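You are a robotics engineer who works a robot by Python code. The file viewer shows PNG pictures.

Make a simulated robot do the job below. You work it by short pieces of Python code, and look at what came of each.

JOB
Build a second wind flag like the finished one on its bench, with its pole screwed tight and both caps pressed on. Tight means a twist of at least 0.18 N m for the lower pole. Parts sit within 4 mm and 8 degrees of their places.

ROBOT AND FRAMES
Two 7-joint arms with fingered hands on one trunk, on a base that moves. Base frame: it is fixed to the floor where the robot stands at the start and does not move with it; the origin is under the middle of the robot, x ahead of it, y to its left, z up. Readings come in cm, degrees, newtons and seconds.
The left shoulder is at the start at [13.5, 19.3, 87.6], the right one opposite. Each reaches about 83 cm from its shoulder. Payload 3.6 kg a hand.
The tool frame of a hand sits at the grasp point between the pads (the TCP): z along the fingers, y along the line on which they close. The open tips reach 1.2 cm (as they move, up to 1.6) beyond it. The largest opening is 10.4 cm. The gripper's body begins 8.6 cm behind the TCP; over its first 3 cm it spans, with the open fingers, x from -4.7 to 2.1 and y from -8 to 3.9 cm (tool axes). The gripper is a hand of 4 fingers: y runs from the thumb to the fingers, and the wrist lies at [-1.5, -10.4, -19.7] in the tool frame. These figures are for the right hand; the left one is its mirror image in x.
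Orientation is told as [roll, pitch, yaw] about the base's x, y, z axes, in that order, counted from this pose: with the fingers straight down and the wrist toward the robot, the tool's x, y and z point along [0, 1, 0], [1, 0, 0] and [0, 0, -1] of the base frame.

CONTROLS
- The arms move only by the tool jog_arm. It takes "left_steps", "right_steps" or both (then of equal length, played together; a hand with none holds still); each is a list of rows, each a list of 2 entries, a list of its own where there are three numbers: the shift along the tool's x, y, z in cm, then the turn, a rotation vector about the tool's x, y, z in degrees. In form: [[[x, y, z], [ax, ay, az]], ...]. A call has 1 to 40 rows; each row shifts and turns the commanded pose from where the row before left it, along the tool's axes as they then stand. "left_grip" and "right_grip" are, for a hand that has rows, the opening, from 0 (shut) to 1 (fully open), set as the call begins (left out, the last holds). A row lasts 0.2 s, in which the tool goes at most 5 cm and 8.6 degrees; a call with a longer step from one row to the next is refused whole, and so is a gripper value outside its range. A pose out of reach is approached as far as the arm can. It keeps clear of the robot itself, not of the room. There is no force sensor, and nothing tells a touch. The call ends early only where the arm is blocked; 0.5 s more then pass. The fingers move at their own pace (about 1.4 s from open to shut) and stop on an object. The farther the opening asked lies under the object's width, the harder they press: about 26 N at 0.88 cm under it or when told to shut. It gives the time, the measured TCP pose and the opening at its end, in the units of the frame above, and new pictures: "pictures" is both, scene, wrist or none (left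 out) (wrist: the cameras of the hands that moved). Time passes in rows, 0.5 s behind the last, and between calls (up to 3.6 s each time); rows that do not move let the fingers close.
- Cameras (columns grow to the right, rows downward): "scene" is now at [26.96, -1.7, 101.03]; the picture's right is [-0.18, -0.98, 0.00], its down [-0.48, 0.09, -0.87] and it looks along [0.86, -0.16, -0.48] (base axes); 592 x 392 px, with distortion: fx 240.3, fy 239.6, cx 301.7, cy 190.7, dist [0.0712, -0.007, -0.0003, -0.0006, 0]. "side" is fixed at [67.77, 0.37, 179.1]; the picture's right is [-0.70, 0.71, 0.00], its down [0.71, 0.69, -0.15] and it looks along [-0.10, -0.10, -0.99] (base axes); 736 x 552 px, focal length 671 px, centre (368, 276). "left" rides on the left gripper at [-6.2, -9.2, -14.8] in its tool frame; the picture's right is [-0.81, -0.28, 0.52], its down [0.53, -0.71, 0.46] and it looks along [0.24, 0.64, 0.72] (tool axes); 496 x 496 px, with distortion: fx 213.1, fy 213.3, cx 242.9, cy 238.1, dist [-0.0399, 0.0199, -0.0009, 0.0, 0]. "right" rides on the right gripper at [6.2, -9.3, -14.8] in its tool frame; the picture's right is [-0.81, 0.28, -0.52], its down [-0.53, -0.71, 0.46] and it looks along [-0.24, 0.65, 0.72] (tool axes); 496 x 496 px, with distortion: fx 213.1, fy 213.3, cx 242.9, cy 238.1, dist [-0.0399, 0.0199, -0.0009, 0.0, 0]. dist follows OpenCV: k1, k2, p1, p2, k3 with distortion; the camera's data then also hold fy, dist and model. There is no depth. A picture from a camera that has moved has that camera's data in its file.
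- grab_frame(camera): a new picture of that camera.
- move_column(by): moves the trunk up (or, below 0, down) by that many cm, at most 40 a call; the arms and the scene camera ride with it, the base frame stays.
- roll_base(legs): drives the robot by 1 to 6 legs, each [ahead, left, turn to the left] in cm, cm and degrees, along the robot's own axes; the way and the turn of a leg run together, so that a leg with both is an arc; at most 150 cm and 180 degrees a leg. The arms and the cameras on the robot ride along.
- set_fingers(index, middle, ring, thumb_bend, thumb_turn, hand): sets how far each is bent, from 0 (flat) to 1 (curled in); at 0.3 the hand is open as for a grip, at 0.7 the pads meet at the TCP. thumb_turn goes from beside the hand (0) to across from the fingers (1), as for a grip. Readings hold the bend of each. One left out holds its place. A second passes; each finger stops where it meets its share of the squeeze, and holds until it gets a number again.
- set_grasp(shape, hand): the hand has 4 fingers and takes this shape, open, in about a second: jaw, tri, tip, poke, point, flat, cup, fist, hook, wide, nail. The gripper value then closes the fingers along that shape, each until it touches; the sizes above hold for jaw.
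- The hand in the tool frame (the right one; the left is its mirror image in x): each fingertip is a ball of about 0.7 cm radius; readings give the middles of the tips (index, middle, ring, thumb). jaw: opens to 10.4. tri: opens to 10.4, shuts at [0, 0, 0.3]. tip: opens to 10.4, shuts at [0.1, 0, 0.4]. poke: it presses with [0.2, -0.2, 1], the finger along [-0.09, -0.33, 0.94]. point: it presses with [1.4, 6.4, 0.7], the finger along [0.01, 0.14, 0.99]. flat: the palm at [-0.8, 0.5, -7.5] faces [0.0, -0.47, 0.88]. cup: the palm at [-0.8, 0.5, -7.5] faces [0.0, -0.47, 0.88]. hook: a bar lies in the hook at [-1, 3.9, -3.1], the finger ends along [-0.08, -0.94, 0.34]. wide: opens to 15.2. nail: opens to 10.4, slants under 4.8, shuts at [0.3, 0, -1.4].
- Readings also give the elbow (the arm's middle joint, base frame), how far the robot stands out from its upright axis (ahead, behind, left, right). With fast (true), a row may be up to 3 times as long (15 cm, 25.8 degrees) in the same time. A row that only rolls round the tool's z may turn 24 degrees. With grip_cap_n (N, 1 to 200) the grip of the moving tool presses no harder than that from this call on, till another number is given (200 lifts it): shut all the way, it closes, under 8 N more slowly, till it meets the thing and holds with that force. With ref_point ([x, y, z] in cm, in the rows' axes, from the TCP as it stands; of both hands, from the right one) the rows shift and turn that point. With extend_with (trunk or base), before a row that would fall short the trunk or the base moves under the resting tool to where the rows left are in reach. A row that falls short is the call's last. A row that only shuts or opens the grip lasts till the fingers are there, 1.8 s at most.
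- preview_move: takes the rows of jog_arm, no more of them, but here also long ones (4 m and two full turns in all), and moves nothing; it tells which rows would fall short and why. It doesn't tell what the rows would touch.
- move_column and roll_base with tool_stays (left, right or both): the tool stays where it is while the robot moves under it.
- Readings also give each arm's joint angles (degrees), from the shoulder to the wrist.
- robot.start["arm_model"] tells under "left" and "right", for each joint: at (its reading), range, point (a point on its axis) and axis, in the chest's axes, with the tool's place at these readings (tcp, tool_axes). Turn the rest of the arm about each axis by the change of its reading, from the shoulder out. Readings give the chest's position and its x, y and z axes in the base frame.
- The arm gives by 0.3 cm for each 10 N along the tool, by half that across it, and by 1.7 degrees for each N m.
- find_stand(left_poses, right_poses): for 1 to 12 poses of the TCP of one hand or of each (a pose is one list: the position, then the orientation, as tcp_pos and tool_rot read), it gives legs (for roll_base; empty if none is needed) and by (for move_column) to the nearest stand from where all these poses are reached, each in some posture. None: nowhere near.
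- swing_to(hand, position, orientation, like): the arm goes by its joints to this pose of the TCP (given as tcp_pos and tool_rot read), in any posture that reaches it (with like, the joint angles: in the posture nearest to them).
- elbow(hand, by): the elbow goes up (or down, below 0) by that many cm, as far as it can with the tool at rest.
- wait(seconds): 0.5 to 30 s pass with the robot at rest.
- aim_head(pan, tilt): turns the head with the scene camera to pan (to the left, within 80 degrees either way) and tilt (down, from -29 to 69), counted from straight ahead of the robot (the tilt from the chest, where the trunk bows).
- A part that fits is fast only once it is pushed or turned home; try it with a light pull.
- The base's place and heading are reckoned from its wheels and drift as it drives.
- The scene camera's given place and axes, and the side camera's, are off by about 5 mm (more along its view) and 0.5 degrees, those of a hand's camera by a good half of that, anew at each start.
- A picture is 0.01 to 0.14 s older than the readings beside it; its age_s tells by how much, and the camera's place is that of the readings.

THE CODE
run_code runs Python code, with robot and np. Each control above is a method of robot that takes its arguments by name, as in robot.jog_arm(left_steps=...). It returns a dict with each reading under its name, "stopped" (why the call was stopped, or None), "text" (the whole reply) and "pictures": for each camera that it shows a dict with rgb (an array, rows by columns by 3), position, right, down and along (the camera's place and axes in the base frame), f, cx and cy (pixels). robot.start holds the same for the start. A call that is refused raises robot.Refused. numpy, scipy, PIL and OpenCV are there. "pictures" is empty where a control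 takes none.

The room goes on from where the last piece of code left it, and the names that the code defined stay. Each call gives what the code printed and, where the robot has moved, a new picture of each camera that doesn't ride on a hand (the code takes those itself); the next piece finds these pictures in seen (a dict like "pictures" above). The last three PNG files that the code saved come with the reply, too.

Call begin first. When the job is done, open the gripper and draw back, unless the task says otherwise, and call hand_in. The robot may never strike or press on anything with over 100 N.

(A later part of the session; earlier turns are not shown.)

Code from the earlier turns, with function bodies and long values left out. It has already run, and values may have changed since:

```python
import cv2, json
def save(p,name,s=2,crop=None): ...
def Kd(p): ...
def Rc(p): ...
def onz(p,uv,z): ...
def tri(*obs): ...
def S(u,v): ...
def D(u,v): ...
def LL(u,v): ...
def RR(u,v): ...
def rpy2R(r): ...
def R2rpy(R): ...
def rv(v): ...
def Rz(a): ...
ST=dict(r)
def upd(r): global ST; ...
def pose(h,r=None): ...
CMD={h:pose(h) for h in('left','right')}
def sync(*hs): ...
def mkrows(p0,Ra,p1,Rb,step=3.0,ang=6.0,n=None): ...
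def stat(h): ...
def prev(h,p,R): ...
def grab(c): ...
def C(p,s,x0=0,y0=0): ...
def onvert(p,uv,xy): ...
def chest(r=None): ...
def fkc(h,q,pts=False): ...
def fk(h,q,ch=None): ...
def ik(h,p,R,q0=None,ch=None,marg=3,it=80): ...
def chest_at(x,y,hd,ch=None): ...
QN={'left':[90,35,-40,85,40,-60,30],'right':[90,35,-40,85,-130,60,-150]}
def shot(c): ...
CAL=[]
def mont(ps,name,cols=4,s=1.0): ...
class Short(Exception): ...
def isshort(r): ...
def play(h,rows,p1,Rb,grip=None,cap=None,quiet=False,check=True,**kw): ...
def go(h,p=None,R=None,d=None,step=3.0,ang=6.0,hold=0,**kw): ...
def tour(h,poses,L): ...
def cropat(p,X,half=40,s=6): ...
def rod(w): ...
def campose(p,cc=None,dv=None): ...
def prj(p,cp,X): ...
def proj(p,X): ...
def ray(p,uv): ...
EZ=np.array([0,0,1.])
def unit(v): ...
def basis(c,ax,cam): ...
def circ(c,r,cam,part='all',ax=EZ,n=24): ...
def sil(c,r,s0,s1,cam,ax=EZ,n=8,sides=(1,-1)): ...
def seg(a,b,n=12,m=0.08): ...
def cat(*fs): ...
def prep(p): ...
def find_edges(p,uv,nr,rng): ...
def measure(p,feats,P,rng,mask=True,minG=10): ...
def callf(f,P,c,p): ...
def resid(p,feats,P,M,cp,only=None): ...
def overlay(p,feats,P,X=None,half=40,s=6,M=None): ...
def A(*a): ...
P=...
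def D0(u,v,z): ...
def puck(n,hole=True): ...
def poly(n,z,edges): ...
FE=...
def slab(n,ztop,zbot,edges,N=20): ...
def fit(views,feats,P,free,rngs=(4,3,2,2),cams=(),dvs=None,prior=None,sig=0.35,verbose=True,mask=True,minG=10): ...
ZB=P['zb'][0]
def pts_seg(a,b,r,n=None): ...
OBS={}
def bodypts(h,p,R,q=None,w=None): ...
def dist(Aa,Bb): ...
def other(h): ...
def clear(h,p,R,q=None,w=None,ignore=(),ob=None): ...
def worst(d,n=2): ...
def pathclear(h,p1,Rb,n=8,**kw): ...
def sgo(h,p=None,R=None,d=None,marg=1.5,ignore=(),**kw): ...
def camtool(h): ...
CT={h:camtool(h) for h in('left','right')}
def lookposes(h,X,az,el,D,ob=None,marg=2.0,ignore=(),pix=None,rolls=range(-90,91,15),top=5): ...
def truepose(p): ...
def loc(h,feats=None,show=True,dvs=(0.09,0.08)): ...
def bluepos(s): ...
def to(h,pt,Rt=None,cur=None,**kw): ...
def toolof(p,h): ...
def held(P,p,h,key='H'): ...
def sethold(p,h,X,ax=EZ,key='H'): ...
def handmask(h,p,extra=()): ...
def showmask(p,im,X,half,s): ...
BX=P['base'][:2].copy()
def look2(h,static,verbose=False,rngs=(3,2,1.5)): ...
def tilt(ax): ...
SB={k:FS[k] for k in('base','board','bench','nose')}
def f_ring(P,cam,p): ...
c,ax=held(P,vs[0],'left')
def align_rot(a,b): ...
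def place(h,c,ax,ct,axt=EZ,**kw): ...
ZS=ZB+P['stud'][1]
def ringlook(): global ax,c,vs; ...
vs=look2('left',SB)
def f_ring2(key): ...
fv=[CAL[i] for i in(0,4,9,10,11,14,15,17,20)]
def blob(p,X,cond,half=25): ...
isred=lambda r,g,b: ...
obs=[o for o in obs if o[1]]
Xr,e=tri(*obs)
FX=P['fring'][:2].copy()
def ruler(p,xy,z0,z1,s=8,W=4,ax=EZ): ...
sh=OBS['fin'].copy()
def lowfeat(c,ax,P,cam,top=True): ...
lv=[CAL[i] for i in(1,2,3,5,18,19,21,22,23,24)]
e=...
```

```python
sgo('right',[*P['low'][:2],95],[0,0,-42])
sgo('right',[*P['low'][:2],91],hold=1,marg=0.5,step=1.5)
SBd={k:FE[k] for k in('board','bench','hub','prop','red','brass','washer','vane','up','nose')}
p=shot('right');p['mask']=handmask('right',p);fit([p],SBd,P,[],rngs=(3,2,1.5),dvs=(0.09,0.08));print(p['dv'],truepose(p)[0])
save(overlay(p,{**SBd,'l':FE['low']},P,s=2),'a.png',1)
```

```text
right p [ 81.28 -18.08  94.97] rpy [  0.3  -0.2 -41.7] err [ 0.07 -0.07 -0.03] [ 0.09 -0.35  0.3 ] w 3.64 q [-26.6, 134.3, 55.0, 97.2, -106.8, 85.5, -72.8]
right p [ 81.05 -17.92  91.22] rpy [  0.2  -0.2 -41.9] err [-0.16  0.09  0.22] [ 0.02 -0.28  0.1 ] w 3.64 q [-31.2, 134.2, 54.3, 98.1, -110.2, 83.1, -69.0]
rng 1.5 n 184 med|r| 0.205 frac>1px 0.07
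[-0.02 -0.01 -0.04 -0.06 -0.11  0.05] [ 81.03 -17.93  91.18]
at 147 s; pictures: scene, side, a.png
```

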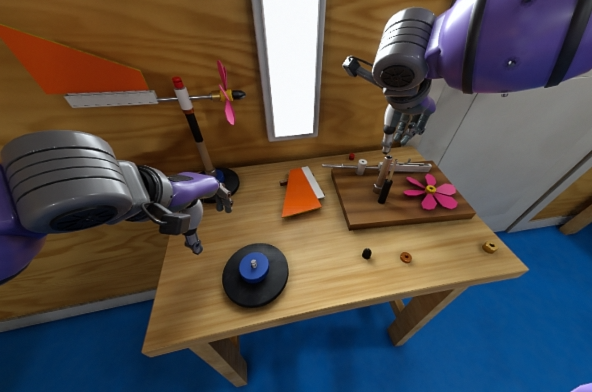

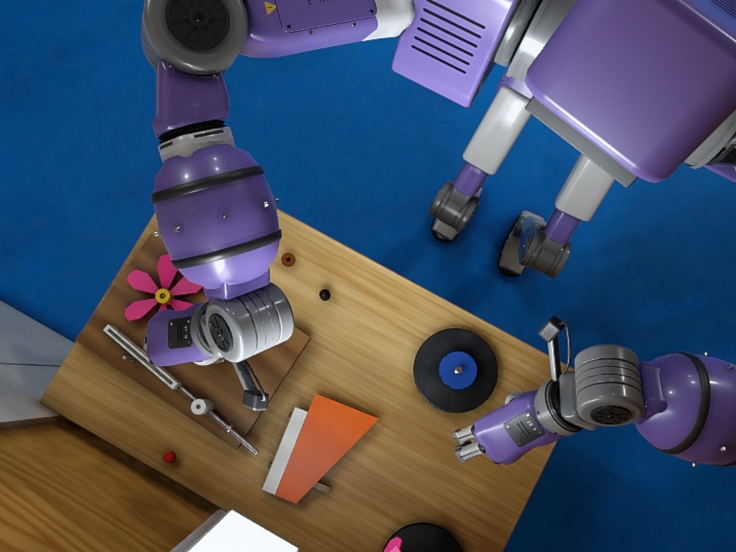

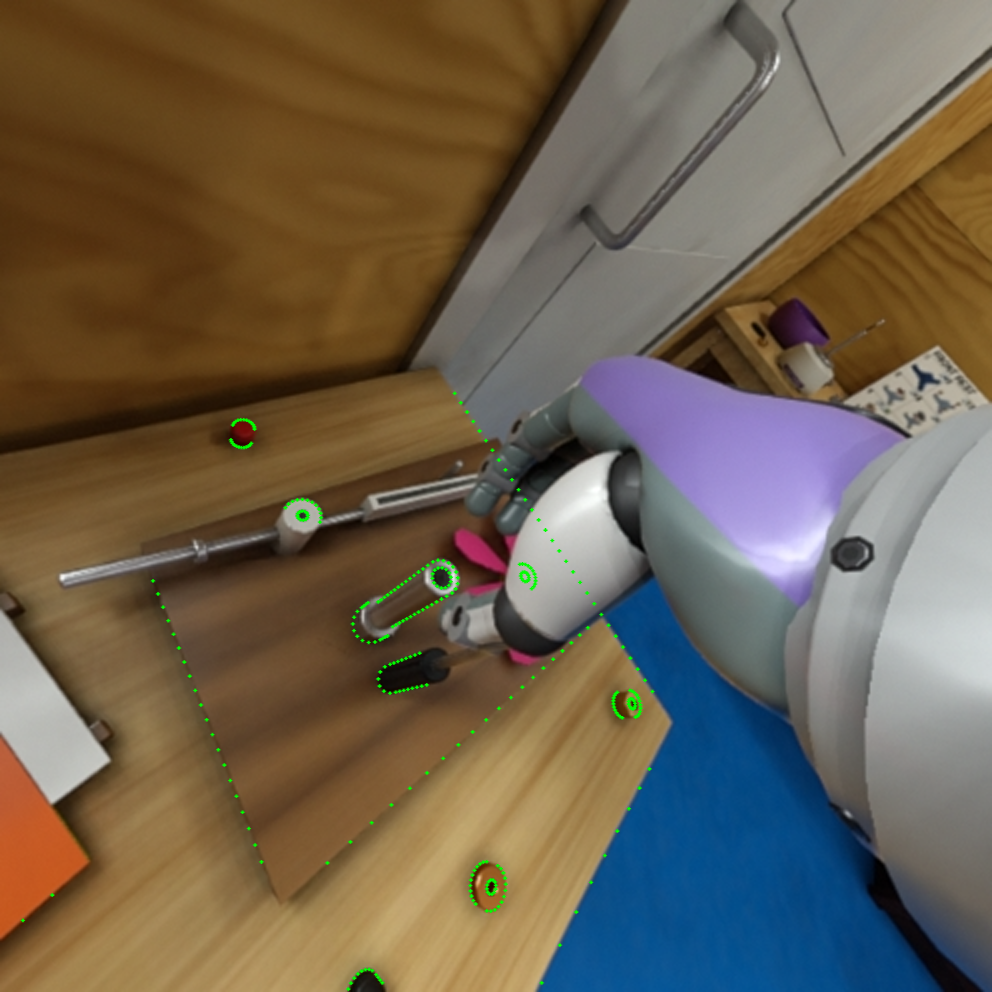

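```python
Rg=rpy2R([0,0,-42]);tgt=A(*P['low'][:2],86.7)-0.12*Rg[:,1]
to('right',tgt+[0,0,1.8],Rg,cur=truepose(p),step=1,hold=1)
def locm(h,static,rngs=(3,2,1.5)):
    p=shot(h);p['mask']=handmask(h,p);fit([p],static,P,[],rngs=rngs,dvs=(0.09,0.08),verbose=False);print('dv',p['dv'],'true',truepose(p)[0],R2rpy(truepose(p)[1]));return p
p=locm('right',SBd)
to('right',tgt,Rg,cur=truepose(p),step=0.6,hold=1)
p=locm('right',SBd);print(tgt)
s=shot('scene')
mont([overlay(p,{**SBd,'l':FE['low']},P,tgt,60,5),cropat(s,tgt,30,10)],'a.png')
```

```text
right p [ 81.37 -17.81  88.54] rpy [ -0.1   0.2 -42. ] err [0.08 0.19 0.22] [ 0.01 -0.18  0.15] w 3.64 q [-33.9, 135.3, 53.0, 97.0, -111.3, 80.6, -67.4]
dv [ 0.04 -0.11  0.14  0.03 -0.05  0.07] true [ 81.41 -17.92  88.68] [ -0.04   0.18 -41.93]
right p [ 81.05 -18.06  86.5 ] rpy [ -0.1   0.2 -42. ] err [ 0.05 -0.05  0.15] [ 0.1  -0.01  0.22] w 3.64 q [-35.6, 135.4, 51.7, 97.5, -112.9, 78.9, -65.2]
dv [-0.05 -0.11  0.18 -0.08 -0.1   0.03] true [ 81.   -18.17  86.68] [ -0.09   0.07 -41.97]
[ 81.12 -17.93  86.7 ]
at 149 s; pictures: scene, side, a.png
```

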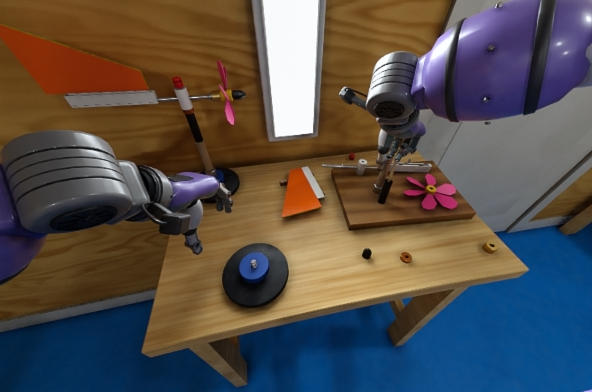

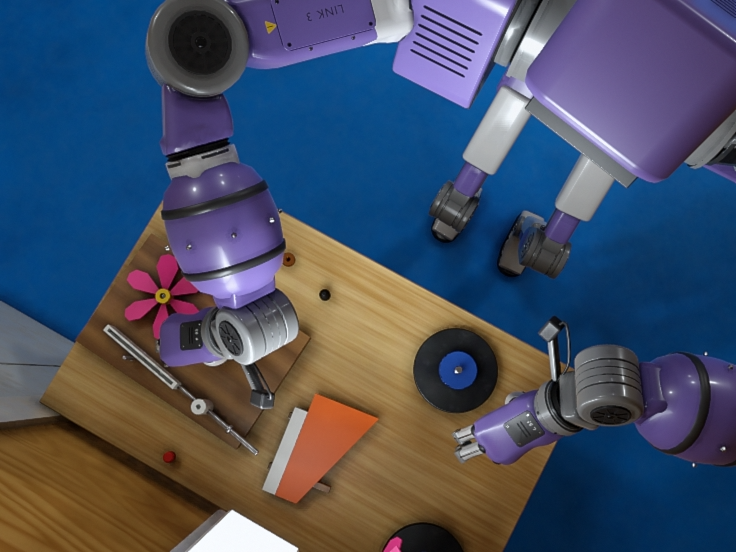

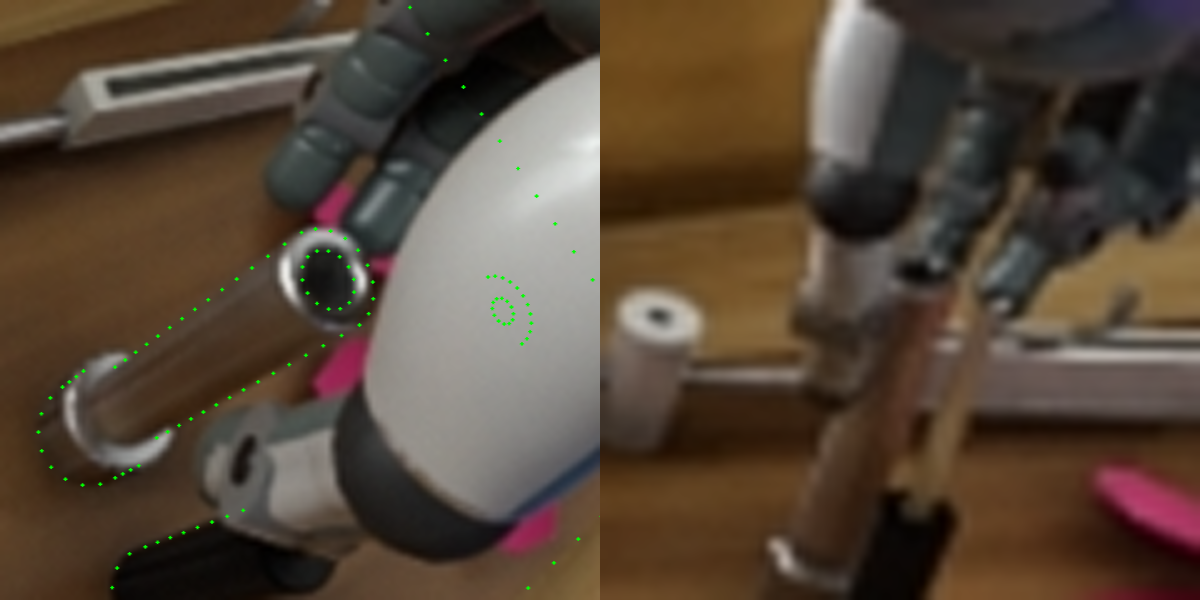

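```python
go('right',d=[0.1,0.18,0],hold=1)
go('right',grip=0.0,cap=5,hold=1);print(ST['right_fingertips'])
p=locm('right',SBd);i1=overlay(p,{'l':FE['low']},P,tgt,60,4)
go('right',grip=0.0,cap=15,hold=2);print(ST['right_fingertips'])
p=locm('right',SBd);i2=overlay(p,{'l':FE['low']},P,tgt,60,4)
sethold(p,'right',P['low']);print(P['H'])
def f_low(P,cam,p):
    c,ax=held(P,p,'right');return lowfeat(c,ax,P,cam)
go('right',d=[0,0,1],step=0.3,hold=1);print(ST['right_fingertips'])
p=locm('right',SBd);i3=overlay(p,{'l':f_low},P,tgt,60,4)
mont([i1,i2,i3],'a.png')
```

```text
right p [ 81.14 -17.78  86.72] rpy [ -0.1   0.2 -42. ] err [0.04 0.05 0.37] [ 0.1  -0.01  0.22] w 3.64 q [-35.6, 135.8, 51.8, 97.2, -112.6, 79.0, -65.2]
right p [ 81.15 -17.8   86.73] rpy [ -0.1   0.2 -42. ] err [0.05 0.03 0.38] [ 0.1  -0.01  0.22] w 0.99 q [-35.6, 135.8, 51.8, 97.2, -112.6, 79.0, -65.2]
[[0.86, 1.26, 0.37], [-0.83, 1.29, 0.32], [-2.54, -0.67, -6.03], [0.19, -1.3, 0.27]]
dv [-0.05 -0.06  0.01 -0.07  0.02 -0.03] true [ 81.1  -17.86  86.74] [ -0.17   0.17 -42.03]
right p [ 81.15 -17.79  86.72] rpy [ -0.1   0.2 -42. ] err [0.05 0.04 0.37] [ 0.1  -0.01  0.22] w 0.99 q [-35.6, 135.8, 51.8, 97.2, -112.6, 78.9, -65.2]
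[[0.86, 1.26, 0.37], [-0.9, 1.2, 0.41], [-2.46, -0.47, -6.48], [0.12, -1.13, 0.32]]
dv [-0.06 -0.07  0.01 -0.07  0.03 -0.02] true [ 81.09 -17.86  86.73] [ -0.17   0.18 -42.02]
[-0.    0.22 10.08  0.    0.  ]
right p [ 81.22 -17.73  87.6 ] rpy [ -0.1   0.2 -42. ] err [0.12 0.1  0.25] [ 0.1  -0.01  0.22] w 0.99 q [-34.4, 135.3, 52.7, 97.5, -111.9, 80.3, -66.4]
[[0.86, 1.26, 0.37], [-0.9, 1.2, 0.41], [-2.46, -0.47, -6.48], [0.12, -1.13, 0.32]]
dv [ 0.02 -0.15 -0.03 -0.02 -0.04 -0.03] true [ 81.24 -17.88  87.57] [ -0.09   0.15 -42.03]
at 153 s; pictures: scene, side, a.png
```

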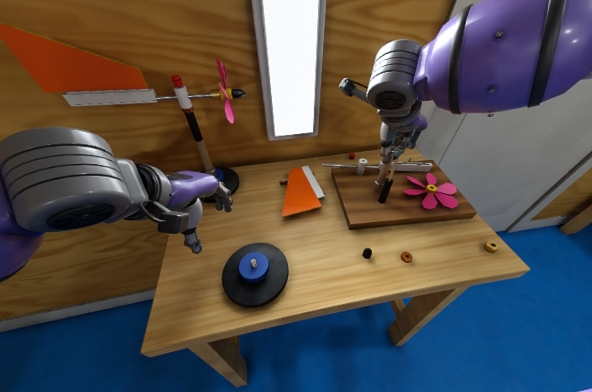

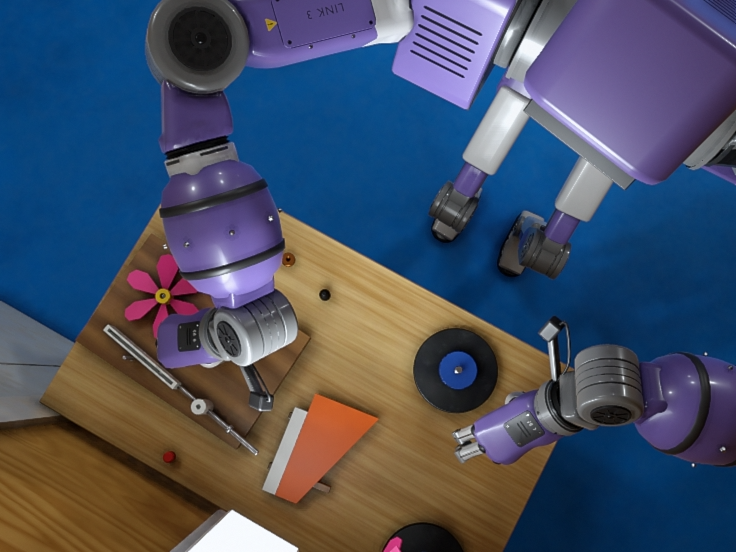

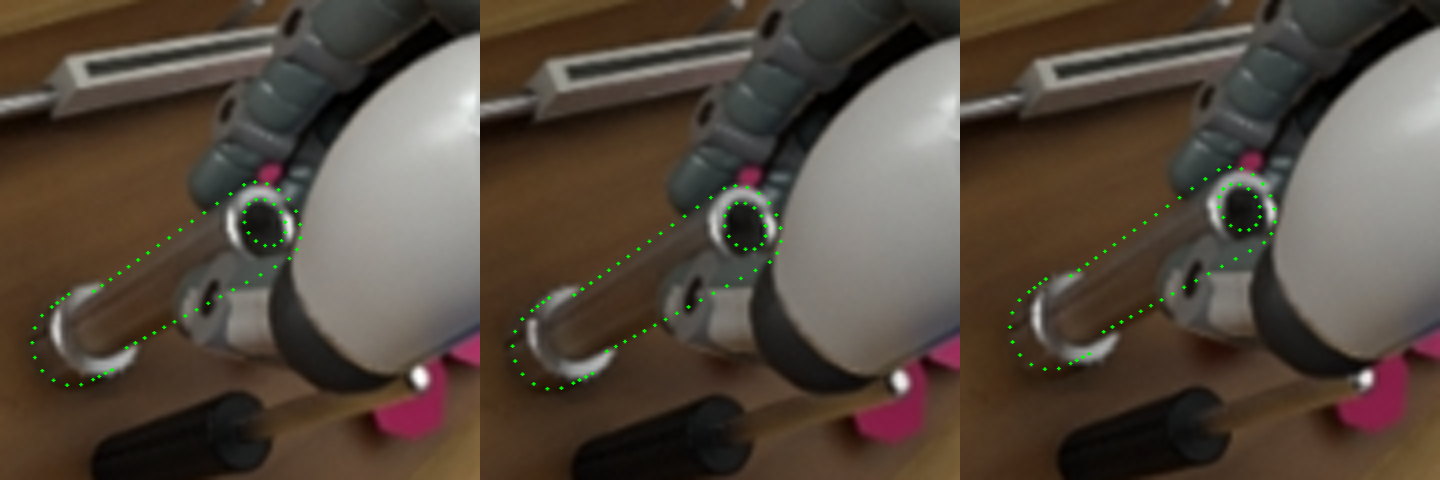

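```python
go('right',d=[0,0,4],step=0.5,quiet=True)
go('right',d=[0,2,9.5],step=1.5,hold=1)
p=locm('right',SBd);i1=overlay(p,{'l':f_low},P,held(P,p,'right')[0]+EZ*4,90,4);save(i1,'a.png',1)
OBS.pop('low')
Rs=rpy2R([0,0,60]);ps=A(*BX,89.6);q,e=ik('right',ps,Rs);print(q,e)
ob=np.vstack([bodypts('right',ps,rpy2R([0,0,y]),None,1.0) for y in(60,)]+[pts_seg([*BX,78],[*BX,90],1.2)])
for az,el,D_ in((110,15,22),(140,15,22),(170,15,22),(140,25,20),(110,30,20),(150,10,18)):
    print(az,el,D_);o=lookposes('left',[*BX,81],az,el,D_,ob=ob,top=2)
```

```text
right p [ 81.1  -15.9  100.97] rpy [ -0.1   0.2 -42. ] err [-0.   -0.07  0.12] [ 0.1  -0.01  0.22] w 0.99 q [-22.3, 138.4, 58.9, 92.6, -100.8, 91.2, -77.2]
dv [ 0.14 -0.09 -0.08 -0.01 -0.12  0.05] true [ 81.24 -15.99 100.89] [ -0.03   0.1  -41.95]
[ -52.86  144.     84.33  128.07 -119.69   62.53 -122.56] 0.01262574467929812
110 15 22
[67.28 21.04 85.51] [ 37.67 -35.56 -73.51] [('other', 5.8), ('bench', 7.6)] [ 116.   60. -113.  102.   38.   23.    6.] (0.65, -0.5)
[65.58 18.23 84.55] [-34.25 -52.88 -24.37] [('bench', 5.7), ('other', 7.0)] [ 112.   50. -121.   86.   48.   52.   48.] (0.75, 0.25)
140 15 22
[59.86 21.07 84.55] [-34.25 -52.88   5.63] [('bench', 5.7), ('other', 7.4)] [ 24.  45. -15. 117. -31.   9.  91.] (0.75, 0.25)
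[59.85 19.96 87.19] [-12.2  -61.2  -16.89] [('other', 4.7), ('bench', 8.0)] [ 25.  45. -14. 119. -32.  15.  81.] (0.75, 0.25)
170 15 22
[53.48 20.67 84.55] [-34.25 -52.88  35.63] [('bench', 5.7), ('other', 8.1)] [ 39.  62. -65. 136. -71. -65. 124.] (0.75, 0.25)
[52.77 20.92 81.77] [-47.24 -41.34  49.12] [('bench', 3.6), ('other', 9.4)] [ 36.  60. -64. 135. -68. -68. 135.] (0.75, 0.25)
140 25 20
[61.79 19.45 84.67] [-24.07 -45.4   -2.1 ] [('other', 6.2), ('bench', 6.2)] [ 42.  58. -36. 121. -18.  -8.  85.] (0.75, 0.25)
[60.97 19.09 82.31] [  0.78 -34.27 -26.57] [('other', 4.3), ('bench', 4.4)] [ 70.  66. -65. 124.  11. -16.  52.] (0.55, -0.1)
110 30 20
[66.55 15.55 84.95] [-19.98 -41.37 -34.91] [('other', 5.0), ('bench', 6.7)] [ 71.  48. -50.  95. 131. -33. -60.] (0.75, 0.25)
[67.89 19.77 83.35] [ 22.88 -19.88 -60.72] [('other', 5.1), ('bench', 6.5)] [106.  56. -91. 105.  93. -18. -44.] (0.65, -0.5)
150 10 18
[60.87 18.5  86.02] [-16.97 -65.72  -2.62] [('bench', 3.3), ('other', 3.7)] [ 19.  16.  -2. 119. -72.  23. 100.] (0.75, 0.25)
[60.68 18.67 80.94] [ -4.46 -48.76 -13.07] [('bench', 2.3), ('other', 5.4)] [ 38.  55. -41. 122. -50. -16.  97.] (0.55, -0.1)
at 157 s; pictures: scene, side, a.png
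```

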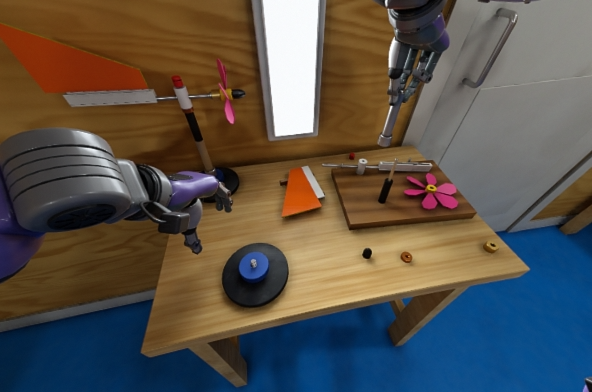

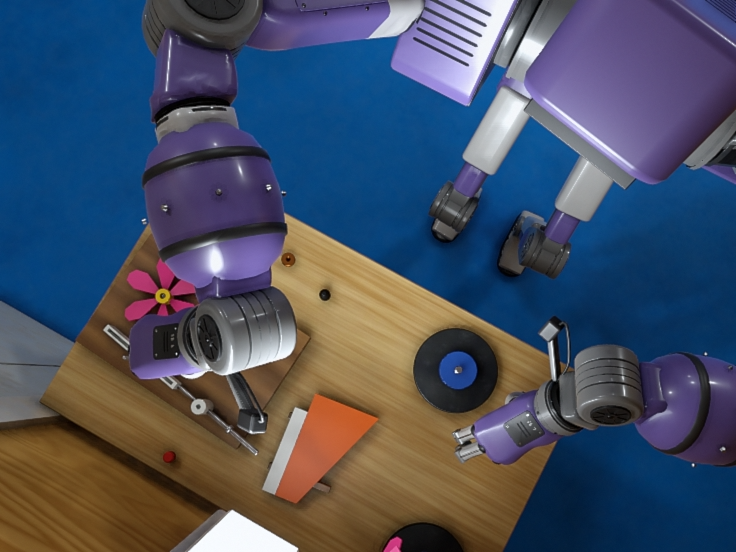

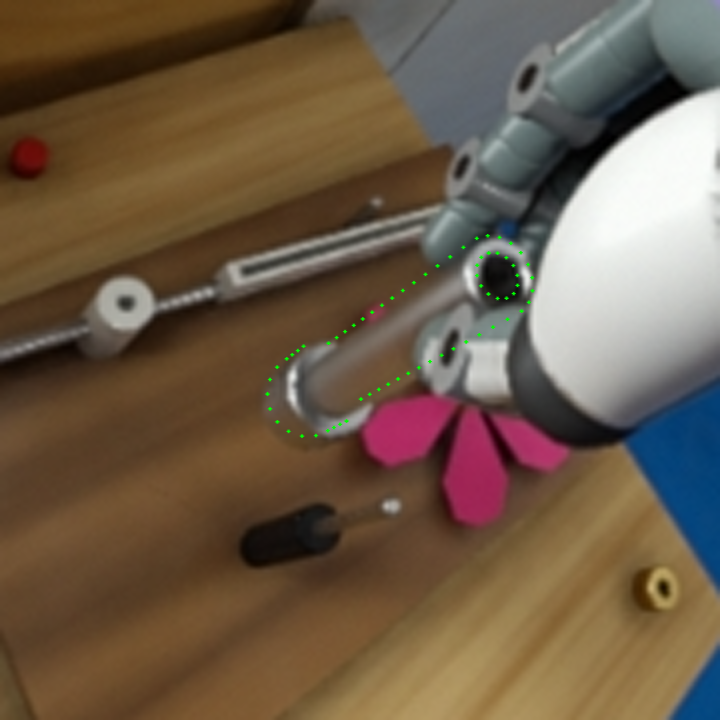

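```python
ob=np.vstack([bodypts('right',A(*BX,88.5),rpy2R([0,0,y]),ik('right',A(*BX,88.5),[0,0,y])[0],3.0) for y in(60,0,-50)]+[pts_seg([*BX,78],[*BX,90],1.2)])
for yaw in(-30,-45,-60,-75):
  for pit in(-20,-30):
    R=rpy2R([0,pit,yaw]);a=np.radians(yaw+165);tip=A(BX[0]+5.2*np.cos(a),BX[1]+5.2*np.sin(a),ZB+1.6)
    pp=tip+EZ*0.7-R@A(-0.2,-0.2,0.3);q,e=ik('left',pp,R);cam=pp+R@CT['left'][0]-A(*BX,80)
    print(yaw,pit,e.round(2),q.round(),worst(clear('left',pp,R,q,w=0.3,ob=ob),3),'cam az el D',np.degrees(np.arctan2(cam[1],cam[0])).round(),np.degrees(np.arcsin(cam[2]/np.linalg.norm(cam))).round(),np.linalg.norm(cam).round())
```

```text
-30 -20 0.01 [ 74.  62. -78. 134.  14. -34.  47.] [('other', 0.1), ('bench', 1.3), ('stud', 1.6)] cam az el D 164.0 22.0 21.0
-30 -30 0.02 [ 60.  64. -70. 132.  -8. -23.  60.] [('other', 0.9), ('bench', 1.2), ('stud', 2.4)] cam az el D 163.0 14.0 22.0
-45 -20 0.0 [ 88.  63. -88. 124.  54. -19.   7.] [('other', 0.1), ('bench', 1.3), ('stud', 1.6)] cam az el D 149.0 22.0 21.0
-45 -30 0.01 [ 87.  66. -92. 122.  40.  -2.  18.] [('other', 0.9), ('bench', 1.2), ('stud', 2.4)] cam az el D 148.0 14.0 22.0
-60 -20 0.0 [ 90.  59. -84. 113. 108. -27. -51.] [('other', 0.1), ('bench', 1.3), ('stud', 1.6)] cam az el D 134.0 22.0 21.0
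-60 -30 0.01 [ 76.  60. -72. 109. 129. -27. -77.] [('other', 0.9), ('bench', 1.2), ('stud', 2.4)] cam az el D 133.0 14.0 22.0
-75 -20 0.0 [ 87.  52. -74. 100. 119. -48. -71.] [('other', 0.1), ('bench', 1.3), ('stud', 1.6)] cam az el D 119.0 22.0 21.0
-75 -30 0.0 [ 78.  51. -67.  95. 131. -50. -85.] [('other', 0.9), ('bench', 1.2), ('stud', 2.4)] cam az el D 118.0 14.0 22.0
at 157 s; pictures: none, as the robot has not moved
```

```python
upd(robot.set_grasp(shape='poke',hand='left'));print(ST['left_fingertips'],ST['left_gripper_width'])
RL=rpy2R([0,-22,-55]);a=np.radians(55);tipL=A(BX[0]+5.3*np.cos(a),BX[1]+5.3*np.sin(a),ZB+1.5)
tt=np.array(ST['left_fingertips'][0]);pL=tipL+EZ*0.7-RL@tt
print(pL,worst(clear('left',pL,RL,ik('left',pL,RL)[0],w=0.3,ob=ob),3))
sgo('left',pL+[0,3,6],RL)
sgo('left',pL+[0,0,2.5],RL,hold=1,marg=1)
sgo('right',[66,0,99],[0,0,10],step=2.5)
sgo('right',[*BX,92],[0,0,40],step=2,hold=1)
SB={k:FE[k] for k in('base','ring','board','bench','nose','washer','vane')}
vs=look2('right',SB)
mont([overlay(v,{'l':f_low,**SB},P,s=2) for v in vs],'a.png',2,0.9)
```

```text
[[-0.18, 0.03, 0.28], [0.95, -0.31, -4.47], [2.5, -0.77, -5.02], [-1.38, 0.24, -3.57]] 0.0
[60.53 13.53 76.73] [('bench', 1.1), ('other', 1.8), ('stud', 3.0)]
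left p [60.65 16.59 82.64] rpy [  0.3 -21.9 -55.2] err [ 0.12  0.06 -0.09] [ 0.24 -0.17 -0.09] w 0.0 q [89.2, 59.0, -71.7, 110.0, 106.6, -34.0, -43.6]
left p [60.22 13.39 79.48] rpy [  0.3 -21.7 -55.1] err [-0.31 -0.14  0.25] [ 0.41 -0.06  0.01] w 0.0 q [86.9, 55.4, -75.2, 110.6, 98.2, -29.0, -38.4]
right p [65.92 -0.29 99.31] rpy [-0.1 -0.3 10.3] err [-0.08 -0.29  0.31] [-0.05 -0.31  0.3 ] w 0.76 q [-21.0, 141.0, 67.8, 124.8, -104.3, 75.9, -86.6]
Traceback (most recent call last):
  File "code41", line 9, in <module>
    sgo('right',[*BX,92],[0,0,40],step=2,hold=1)
    ~~~^^^^^^^^^^^^^^^^^^^^^^^^^^^^^^^^^^^^^^^^^
  File "code19", line 47, in sgo
    return go(h,p1,Rb,**kw)
  File "code13", line 26, in go
    return play(h,mkrows(p0,Ra,p1,Rb,step,ang)+[Z]*hold,p1,Rb,**kw)
  File "code13", line 11, in play
    raise Short('PREVIEW '+str(s))
Short: PREVIEW ['right hand would fall short: row 7, 8 (row 7: joint 2 at its end (1 is at the shoulder); short by 0.8 cm and 1.0 degrees; another posture of the arm reaches the last pose; with extend_with the robot looks for a place from which the rows are in reach)']
at 164 s; pictures: scene, side
```

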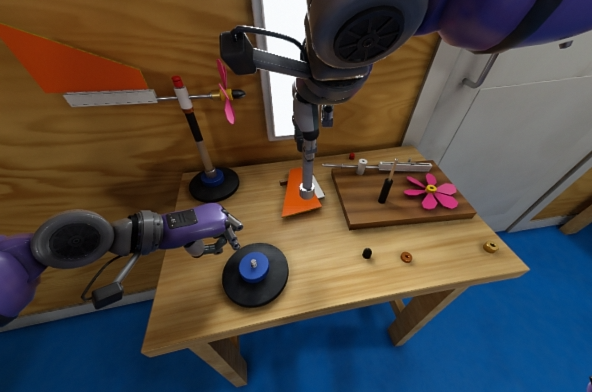

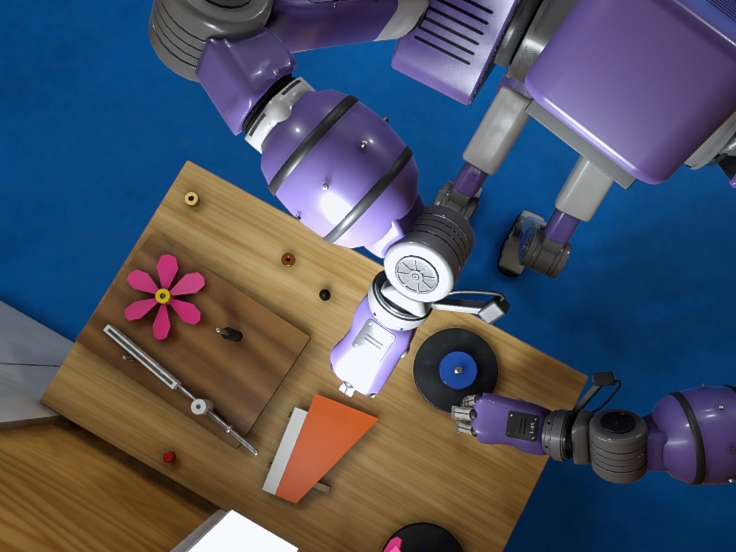

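```python
sgo('right',[64,-27,106],[0,0,10],step=2.5)
q=np.array(ST['right_joint angles']);like=q.copy();like[0]=125;like[2]=q[2]+q[0]-125;like[1]=min(q[1],180-q[1])
ql,e=ik('right',*pose('right'),like);print(q,ql,e)
for t in np.linspace(0,1,6): print(fk('right',q+t*(ql-q))[0],R2rpy(fk('right',q+t*(ql-q))[1]))
```

```text
right p [ 64.26 -26.89 105.92] rpy [ 0.1 -0.4 10.3] err [ 0.26  0.11 -0.08] [ 0.17 -0.38  0.3 ] w 0.85 q [2.4, 87.7, 67.5, 130.7, -93.7, 93.0, -136.2]
[   2.4   87.7   67.5  130.7  -93.7   93.  -136.2] [ 124.08   92.4   -55.73  130.65  -92.9    90.36 -136.08] 0.00031610292483730745
[ 64.18 -26.97 105.98] [ 0.14 -0.42 10.18]
[ 64.32 -26.2  106.04] [-0.12 -0.45 11.48]
[ 64.39 -25.9  106.17] [-0.7  -0.5  12.03]
[ 64.39 -26.05 106.26] [-1.1  -0.52 11.82]
[ 64.34 -26.48 106.19] [-0.91 -0.5  11.1 ]
[ 64.26 -26.89 105.92] [ 0.1 -0.4 10.3]
at 167 s; pictures: scene, side
```

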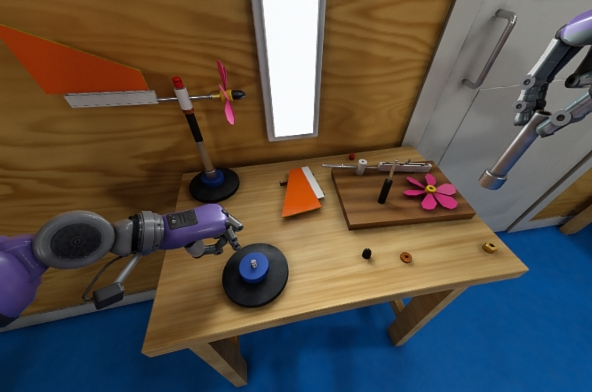

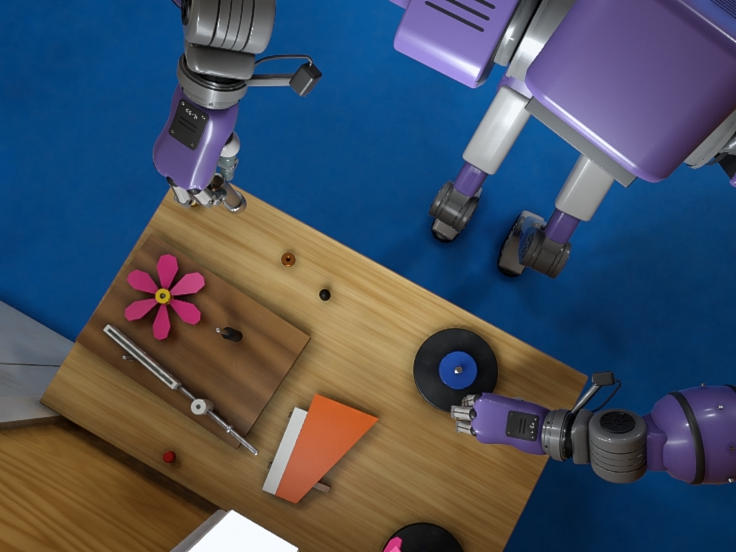

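```python
r=upd(robot.swing_to(hand='right',position=ST['right_tcp_pos'],orientation=ST['right_tool_rot'],like=ql.tolist()));sync('right');stat('right')
def prevpath(h,poses):
    p0,Ra=CMD[h];rows=[]
    for p,o in poses:
        Rb=rpy2R(o) if np.shape(o)==(3,) else o;rows+=mkrows(p0,Ra,A(*p),Rb,8,12);p0,Ra=A(*p),Rb
    r=robot.preview_move(**{h+'_steps':rows});print(len(rows),r['text'].split('\n')[0]);return r
for y in(40,60,75,90):
    prevpath('right',[([66,0,99],[0,0,10]),([*BX,92],[0,0,y]),([*BX,88],[0,0,y]),([*BX,88],[0,0,-10]),([*BX,88],[0,0,-60])])
```

```text
right p [ 64.24 -26.92 105.72] rpy [ 0.  -0.4 10.2] err [0. 0. 0.] [0. 0. 0.] w 0.86 q [-7.9, 87.3, 75.3, 131.4, -94.8, 91.4, -135.9]
18 every row is in reach
21 every row is in reach
24 every row is in reach
26 every row is in reach
at 172 s; pictures: scene, side
```

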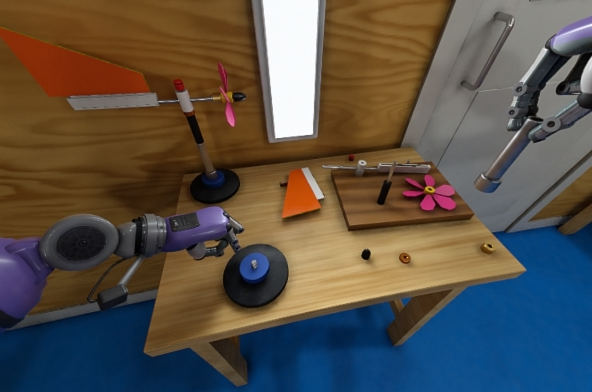

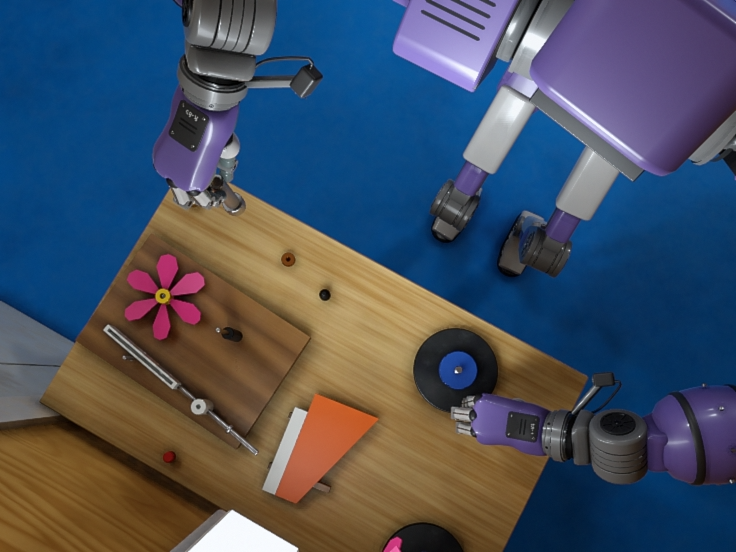

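```python
print(ST['right_elbow'])
r=upd(robot.elbow(hand='right',by=-10));stat('right');print(ST['right_elbow']);sync('right')
sgo('right',[64,-16,104],[0,0,15],step=2.5);print(ST['right_elbow'])
sgo('right',[62,-3,98],[0,0,25],step=2.5);print(ST['right_elbow'])
```

```text
[39.74, -51.05, 111.3]
right p [ 64.38 -26.87 105.96] rpy [ 0.2 -0.5 10.1] err [0.14 0.05 0.24] [ 0.21 -0.06 -0.1 ] w 0.85 q [65.2, 66.0, 14.1, 131.9, -106.0, 115.0, -140.6]
[46.21, -46.35, 103.06]
right p [ 63.74 -16.24 103.99] rpy [-0.3  0.1 15.1] err [-0.26 -0.24 -0.01] [-0.32  0.02  0.1 ] w 0.85 q [98.3, 63.9, -28.8, 135.9, -105.0, 108.9, -122.8]
[51.78, -43.36, 106.71]
right p [61.85 -3.08 97.82] rpy [ 0.1  0.2 25.1] err [-0.15 -0.08 -0.18] [0.01 0.22 0.1 ] w 0.94 q [107.0, 46.9, -57.8, 136.5, -118.6, 101.6, -110.9]
[57.33, -35.17, 106.56]
at 177 s; pictures: scene, side
```

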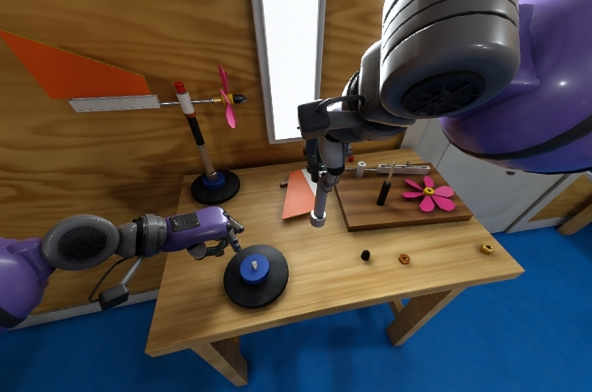

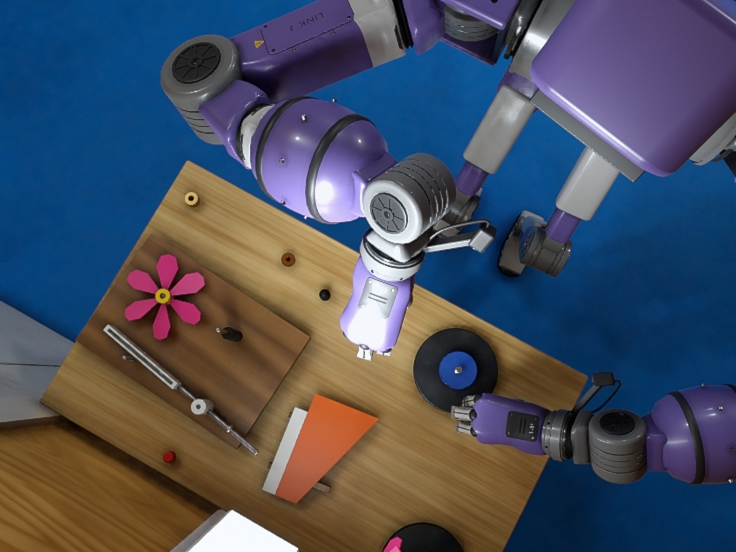

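```python
for y in(60,75,90):
    prevpath('right',[([*BX,92],[0,0,y]),([*BX,88],[0,0,y]),([*BX,88],[0,0,-10]),([*BX,88],[0,0,-60])])
sgo('right',[*BX,91.5],[0,0,75],step=2,hold=1)
SB={k:FE[k] for k in('base','ring','board','bench','nose','washer','vane')}
vs=look2('right',SB)
mont([overlay(v,{'l':f_low,**SB},P,s=2) for v in vs],'a.png',2,0.9)
```

```text
15 every row is in reach
19 every row is in reach
21 every row is in reach
right p [56.94  8.89 91.42] rpy [-0.2  0.2 75.4] err [-0.47 -0.09 -0.08] [-0.24 -0.14  0.4 ] w 0.89 q [101.4, 34.3, -64.9, 124.9, -113.8, 76.9, -154.3]
dv [ 0.01 -0.1  -0.2  -0.07 -0.   -0.05] [ 0.04 -0.08  0.04  0.12  0.03 -0.02]
at 179 s; pictures: scene, side, a.png
```

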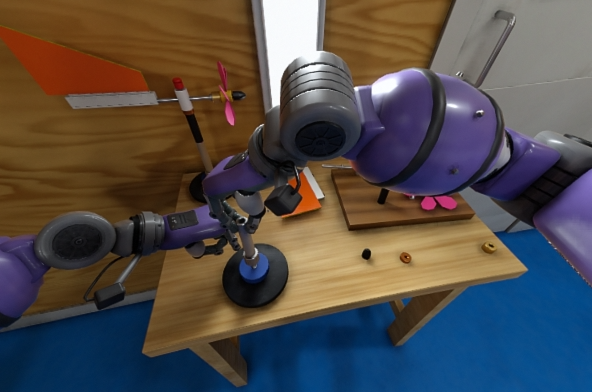

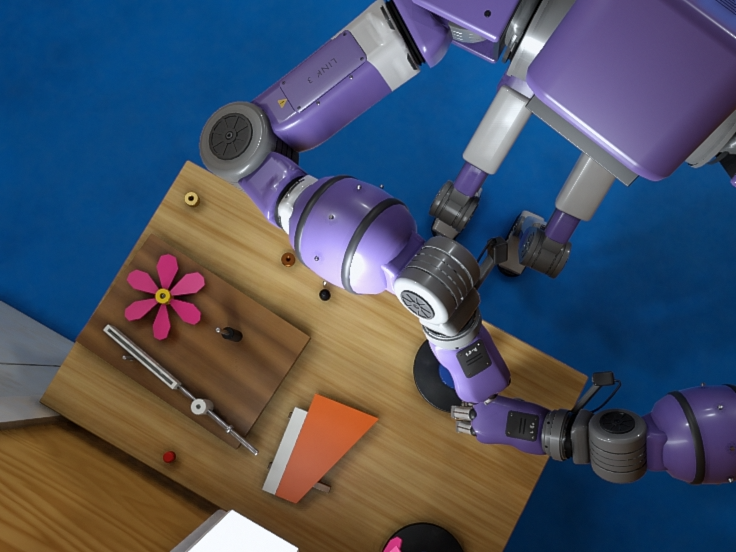

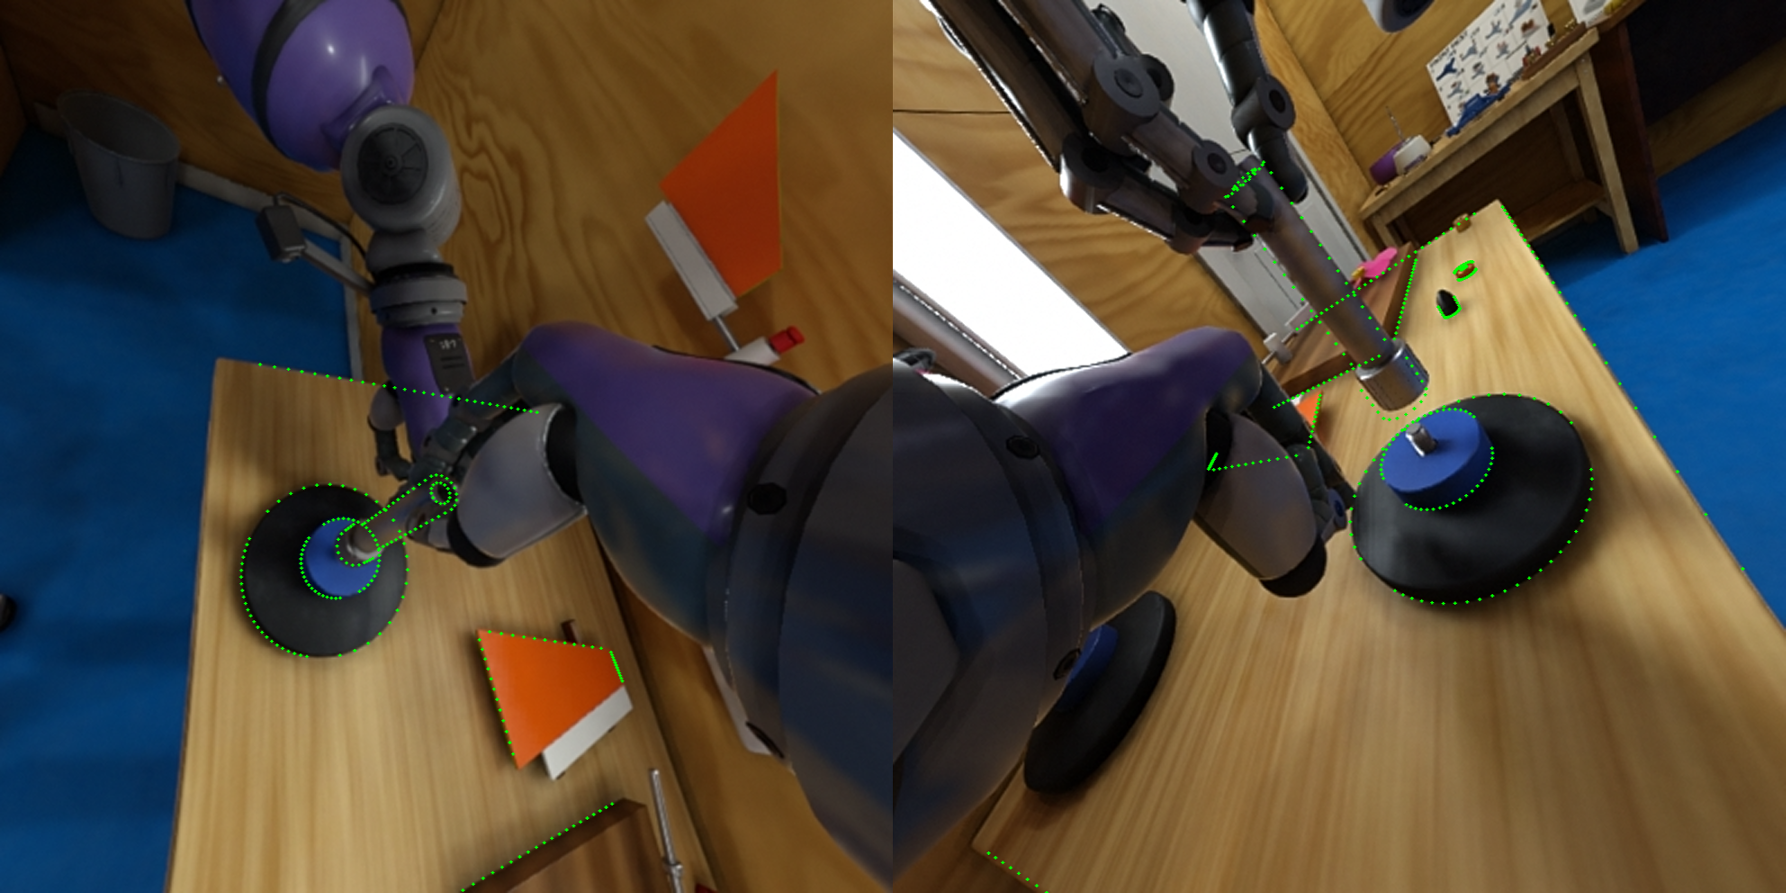

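```python
SB={k:FE[k] for k in('base','ring')}
def ruler(p,xy,z0,z1,s=8,W=4,ax=EZ,rs=(),gam=0.7):
    cp=campose(p);u,w,D=basis(A(*xy[:2],z0),ax,cp[0]);zs=np.arange(z1,z0,-1/s/5);ys=np.arange(-W,W,1/s/5)
    X=A(*xy[:2],0)+zs[:,None,None]*ax+ys[None,:,None]*w;uv=prj(p,cp,X.reshape(-1,3)).reshape(len(zs),len(ys),2).astype(np.float32)
    im=cv2.remap(p['rgb'],uv[...,0],uv[...,1],cv2.INTER_CUBIC);im=(255*(im/255.)**gam).astype(np.uint8)
    for z in range(int(np.ceil(z0)),int(z1)+1):
        y=int((z1-z)*s*5);cv2.line(im,(0,y),(14,y),(255,255,255),1);cv2.putText(im,str(z),(16,y+5),0,0.45,(255,255,255),1)
    for r_ in rs:
        for sg in(1,-1): im[::6,int(round((W+sg*r_)*s*5))]=(0,255,0)
    cv2.putText(im,'%s > %.2f,%.2f'%(p['cam'],w[0],w[1]),(60,14),0,0.45,(255,255,0),1)
    return im
def lowlook(rngs=(3,2,1.5)):
    global vs,c,ax
    vs=look2('right',SB);vs[0]['mask'][:]=0
    s=fit(vs,{'r':f_low},P,['H'],rngs=rngs,prior={'H':[.5,.5,.3,4,4]});c,ax=held(P,vs[0],'right');print('H',P['H'],'off',c-A(*BX,ZS),'tilt',tilt(ax),list(s[0].values()))
BX=P['base'][:2].copy()
lowlook((6,4,3,2,1.5))
mont([overlay(v,{'l':f_low,**SB},P,c+EZ*4,85,4) for v in vs],'a.png')
s=shot('scene');fit([s],SB,P,[],rngs=(3,2,1.5),dvs=(0.15,0.15))
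mont([ruler(v,BX,76,93,8,3.5,rs=(0.88,1.23)) for v in vs+[s]],'b.png')
```

```text
dv [-0.   -0.12 -0.16 -0.02 -0.01 -0.  ] [ 0.05 -0.08  0.03  0.07  0.06  0.01]
rng 1.5 n 104 med|r| 0.292 frac>1px 0.22
H [ 0.21 -0.01  9.8   1.37  2.03] off [-0.68 -0.22  2.16] tilt [2.28 0.86] [0.013, 0.013, 0.011, 0.106, 0.102]
rng 1.5 n 81 med|r| 0.126 frac>1px 0.05
at 179 s; pictures: a.png, b.png
```

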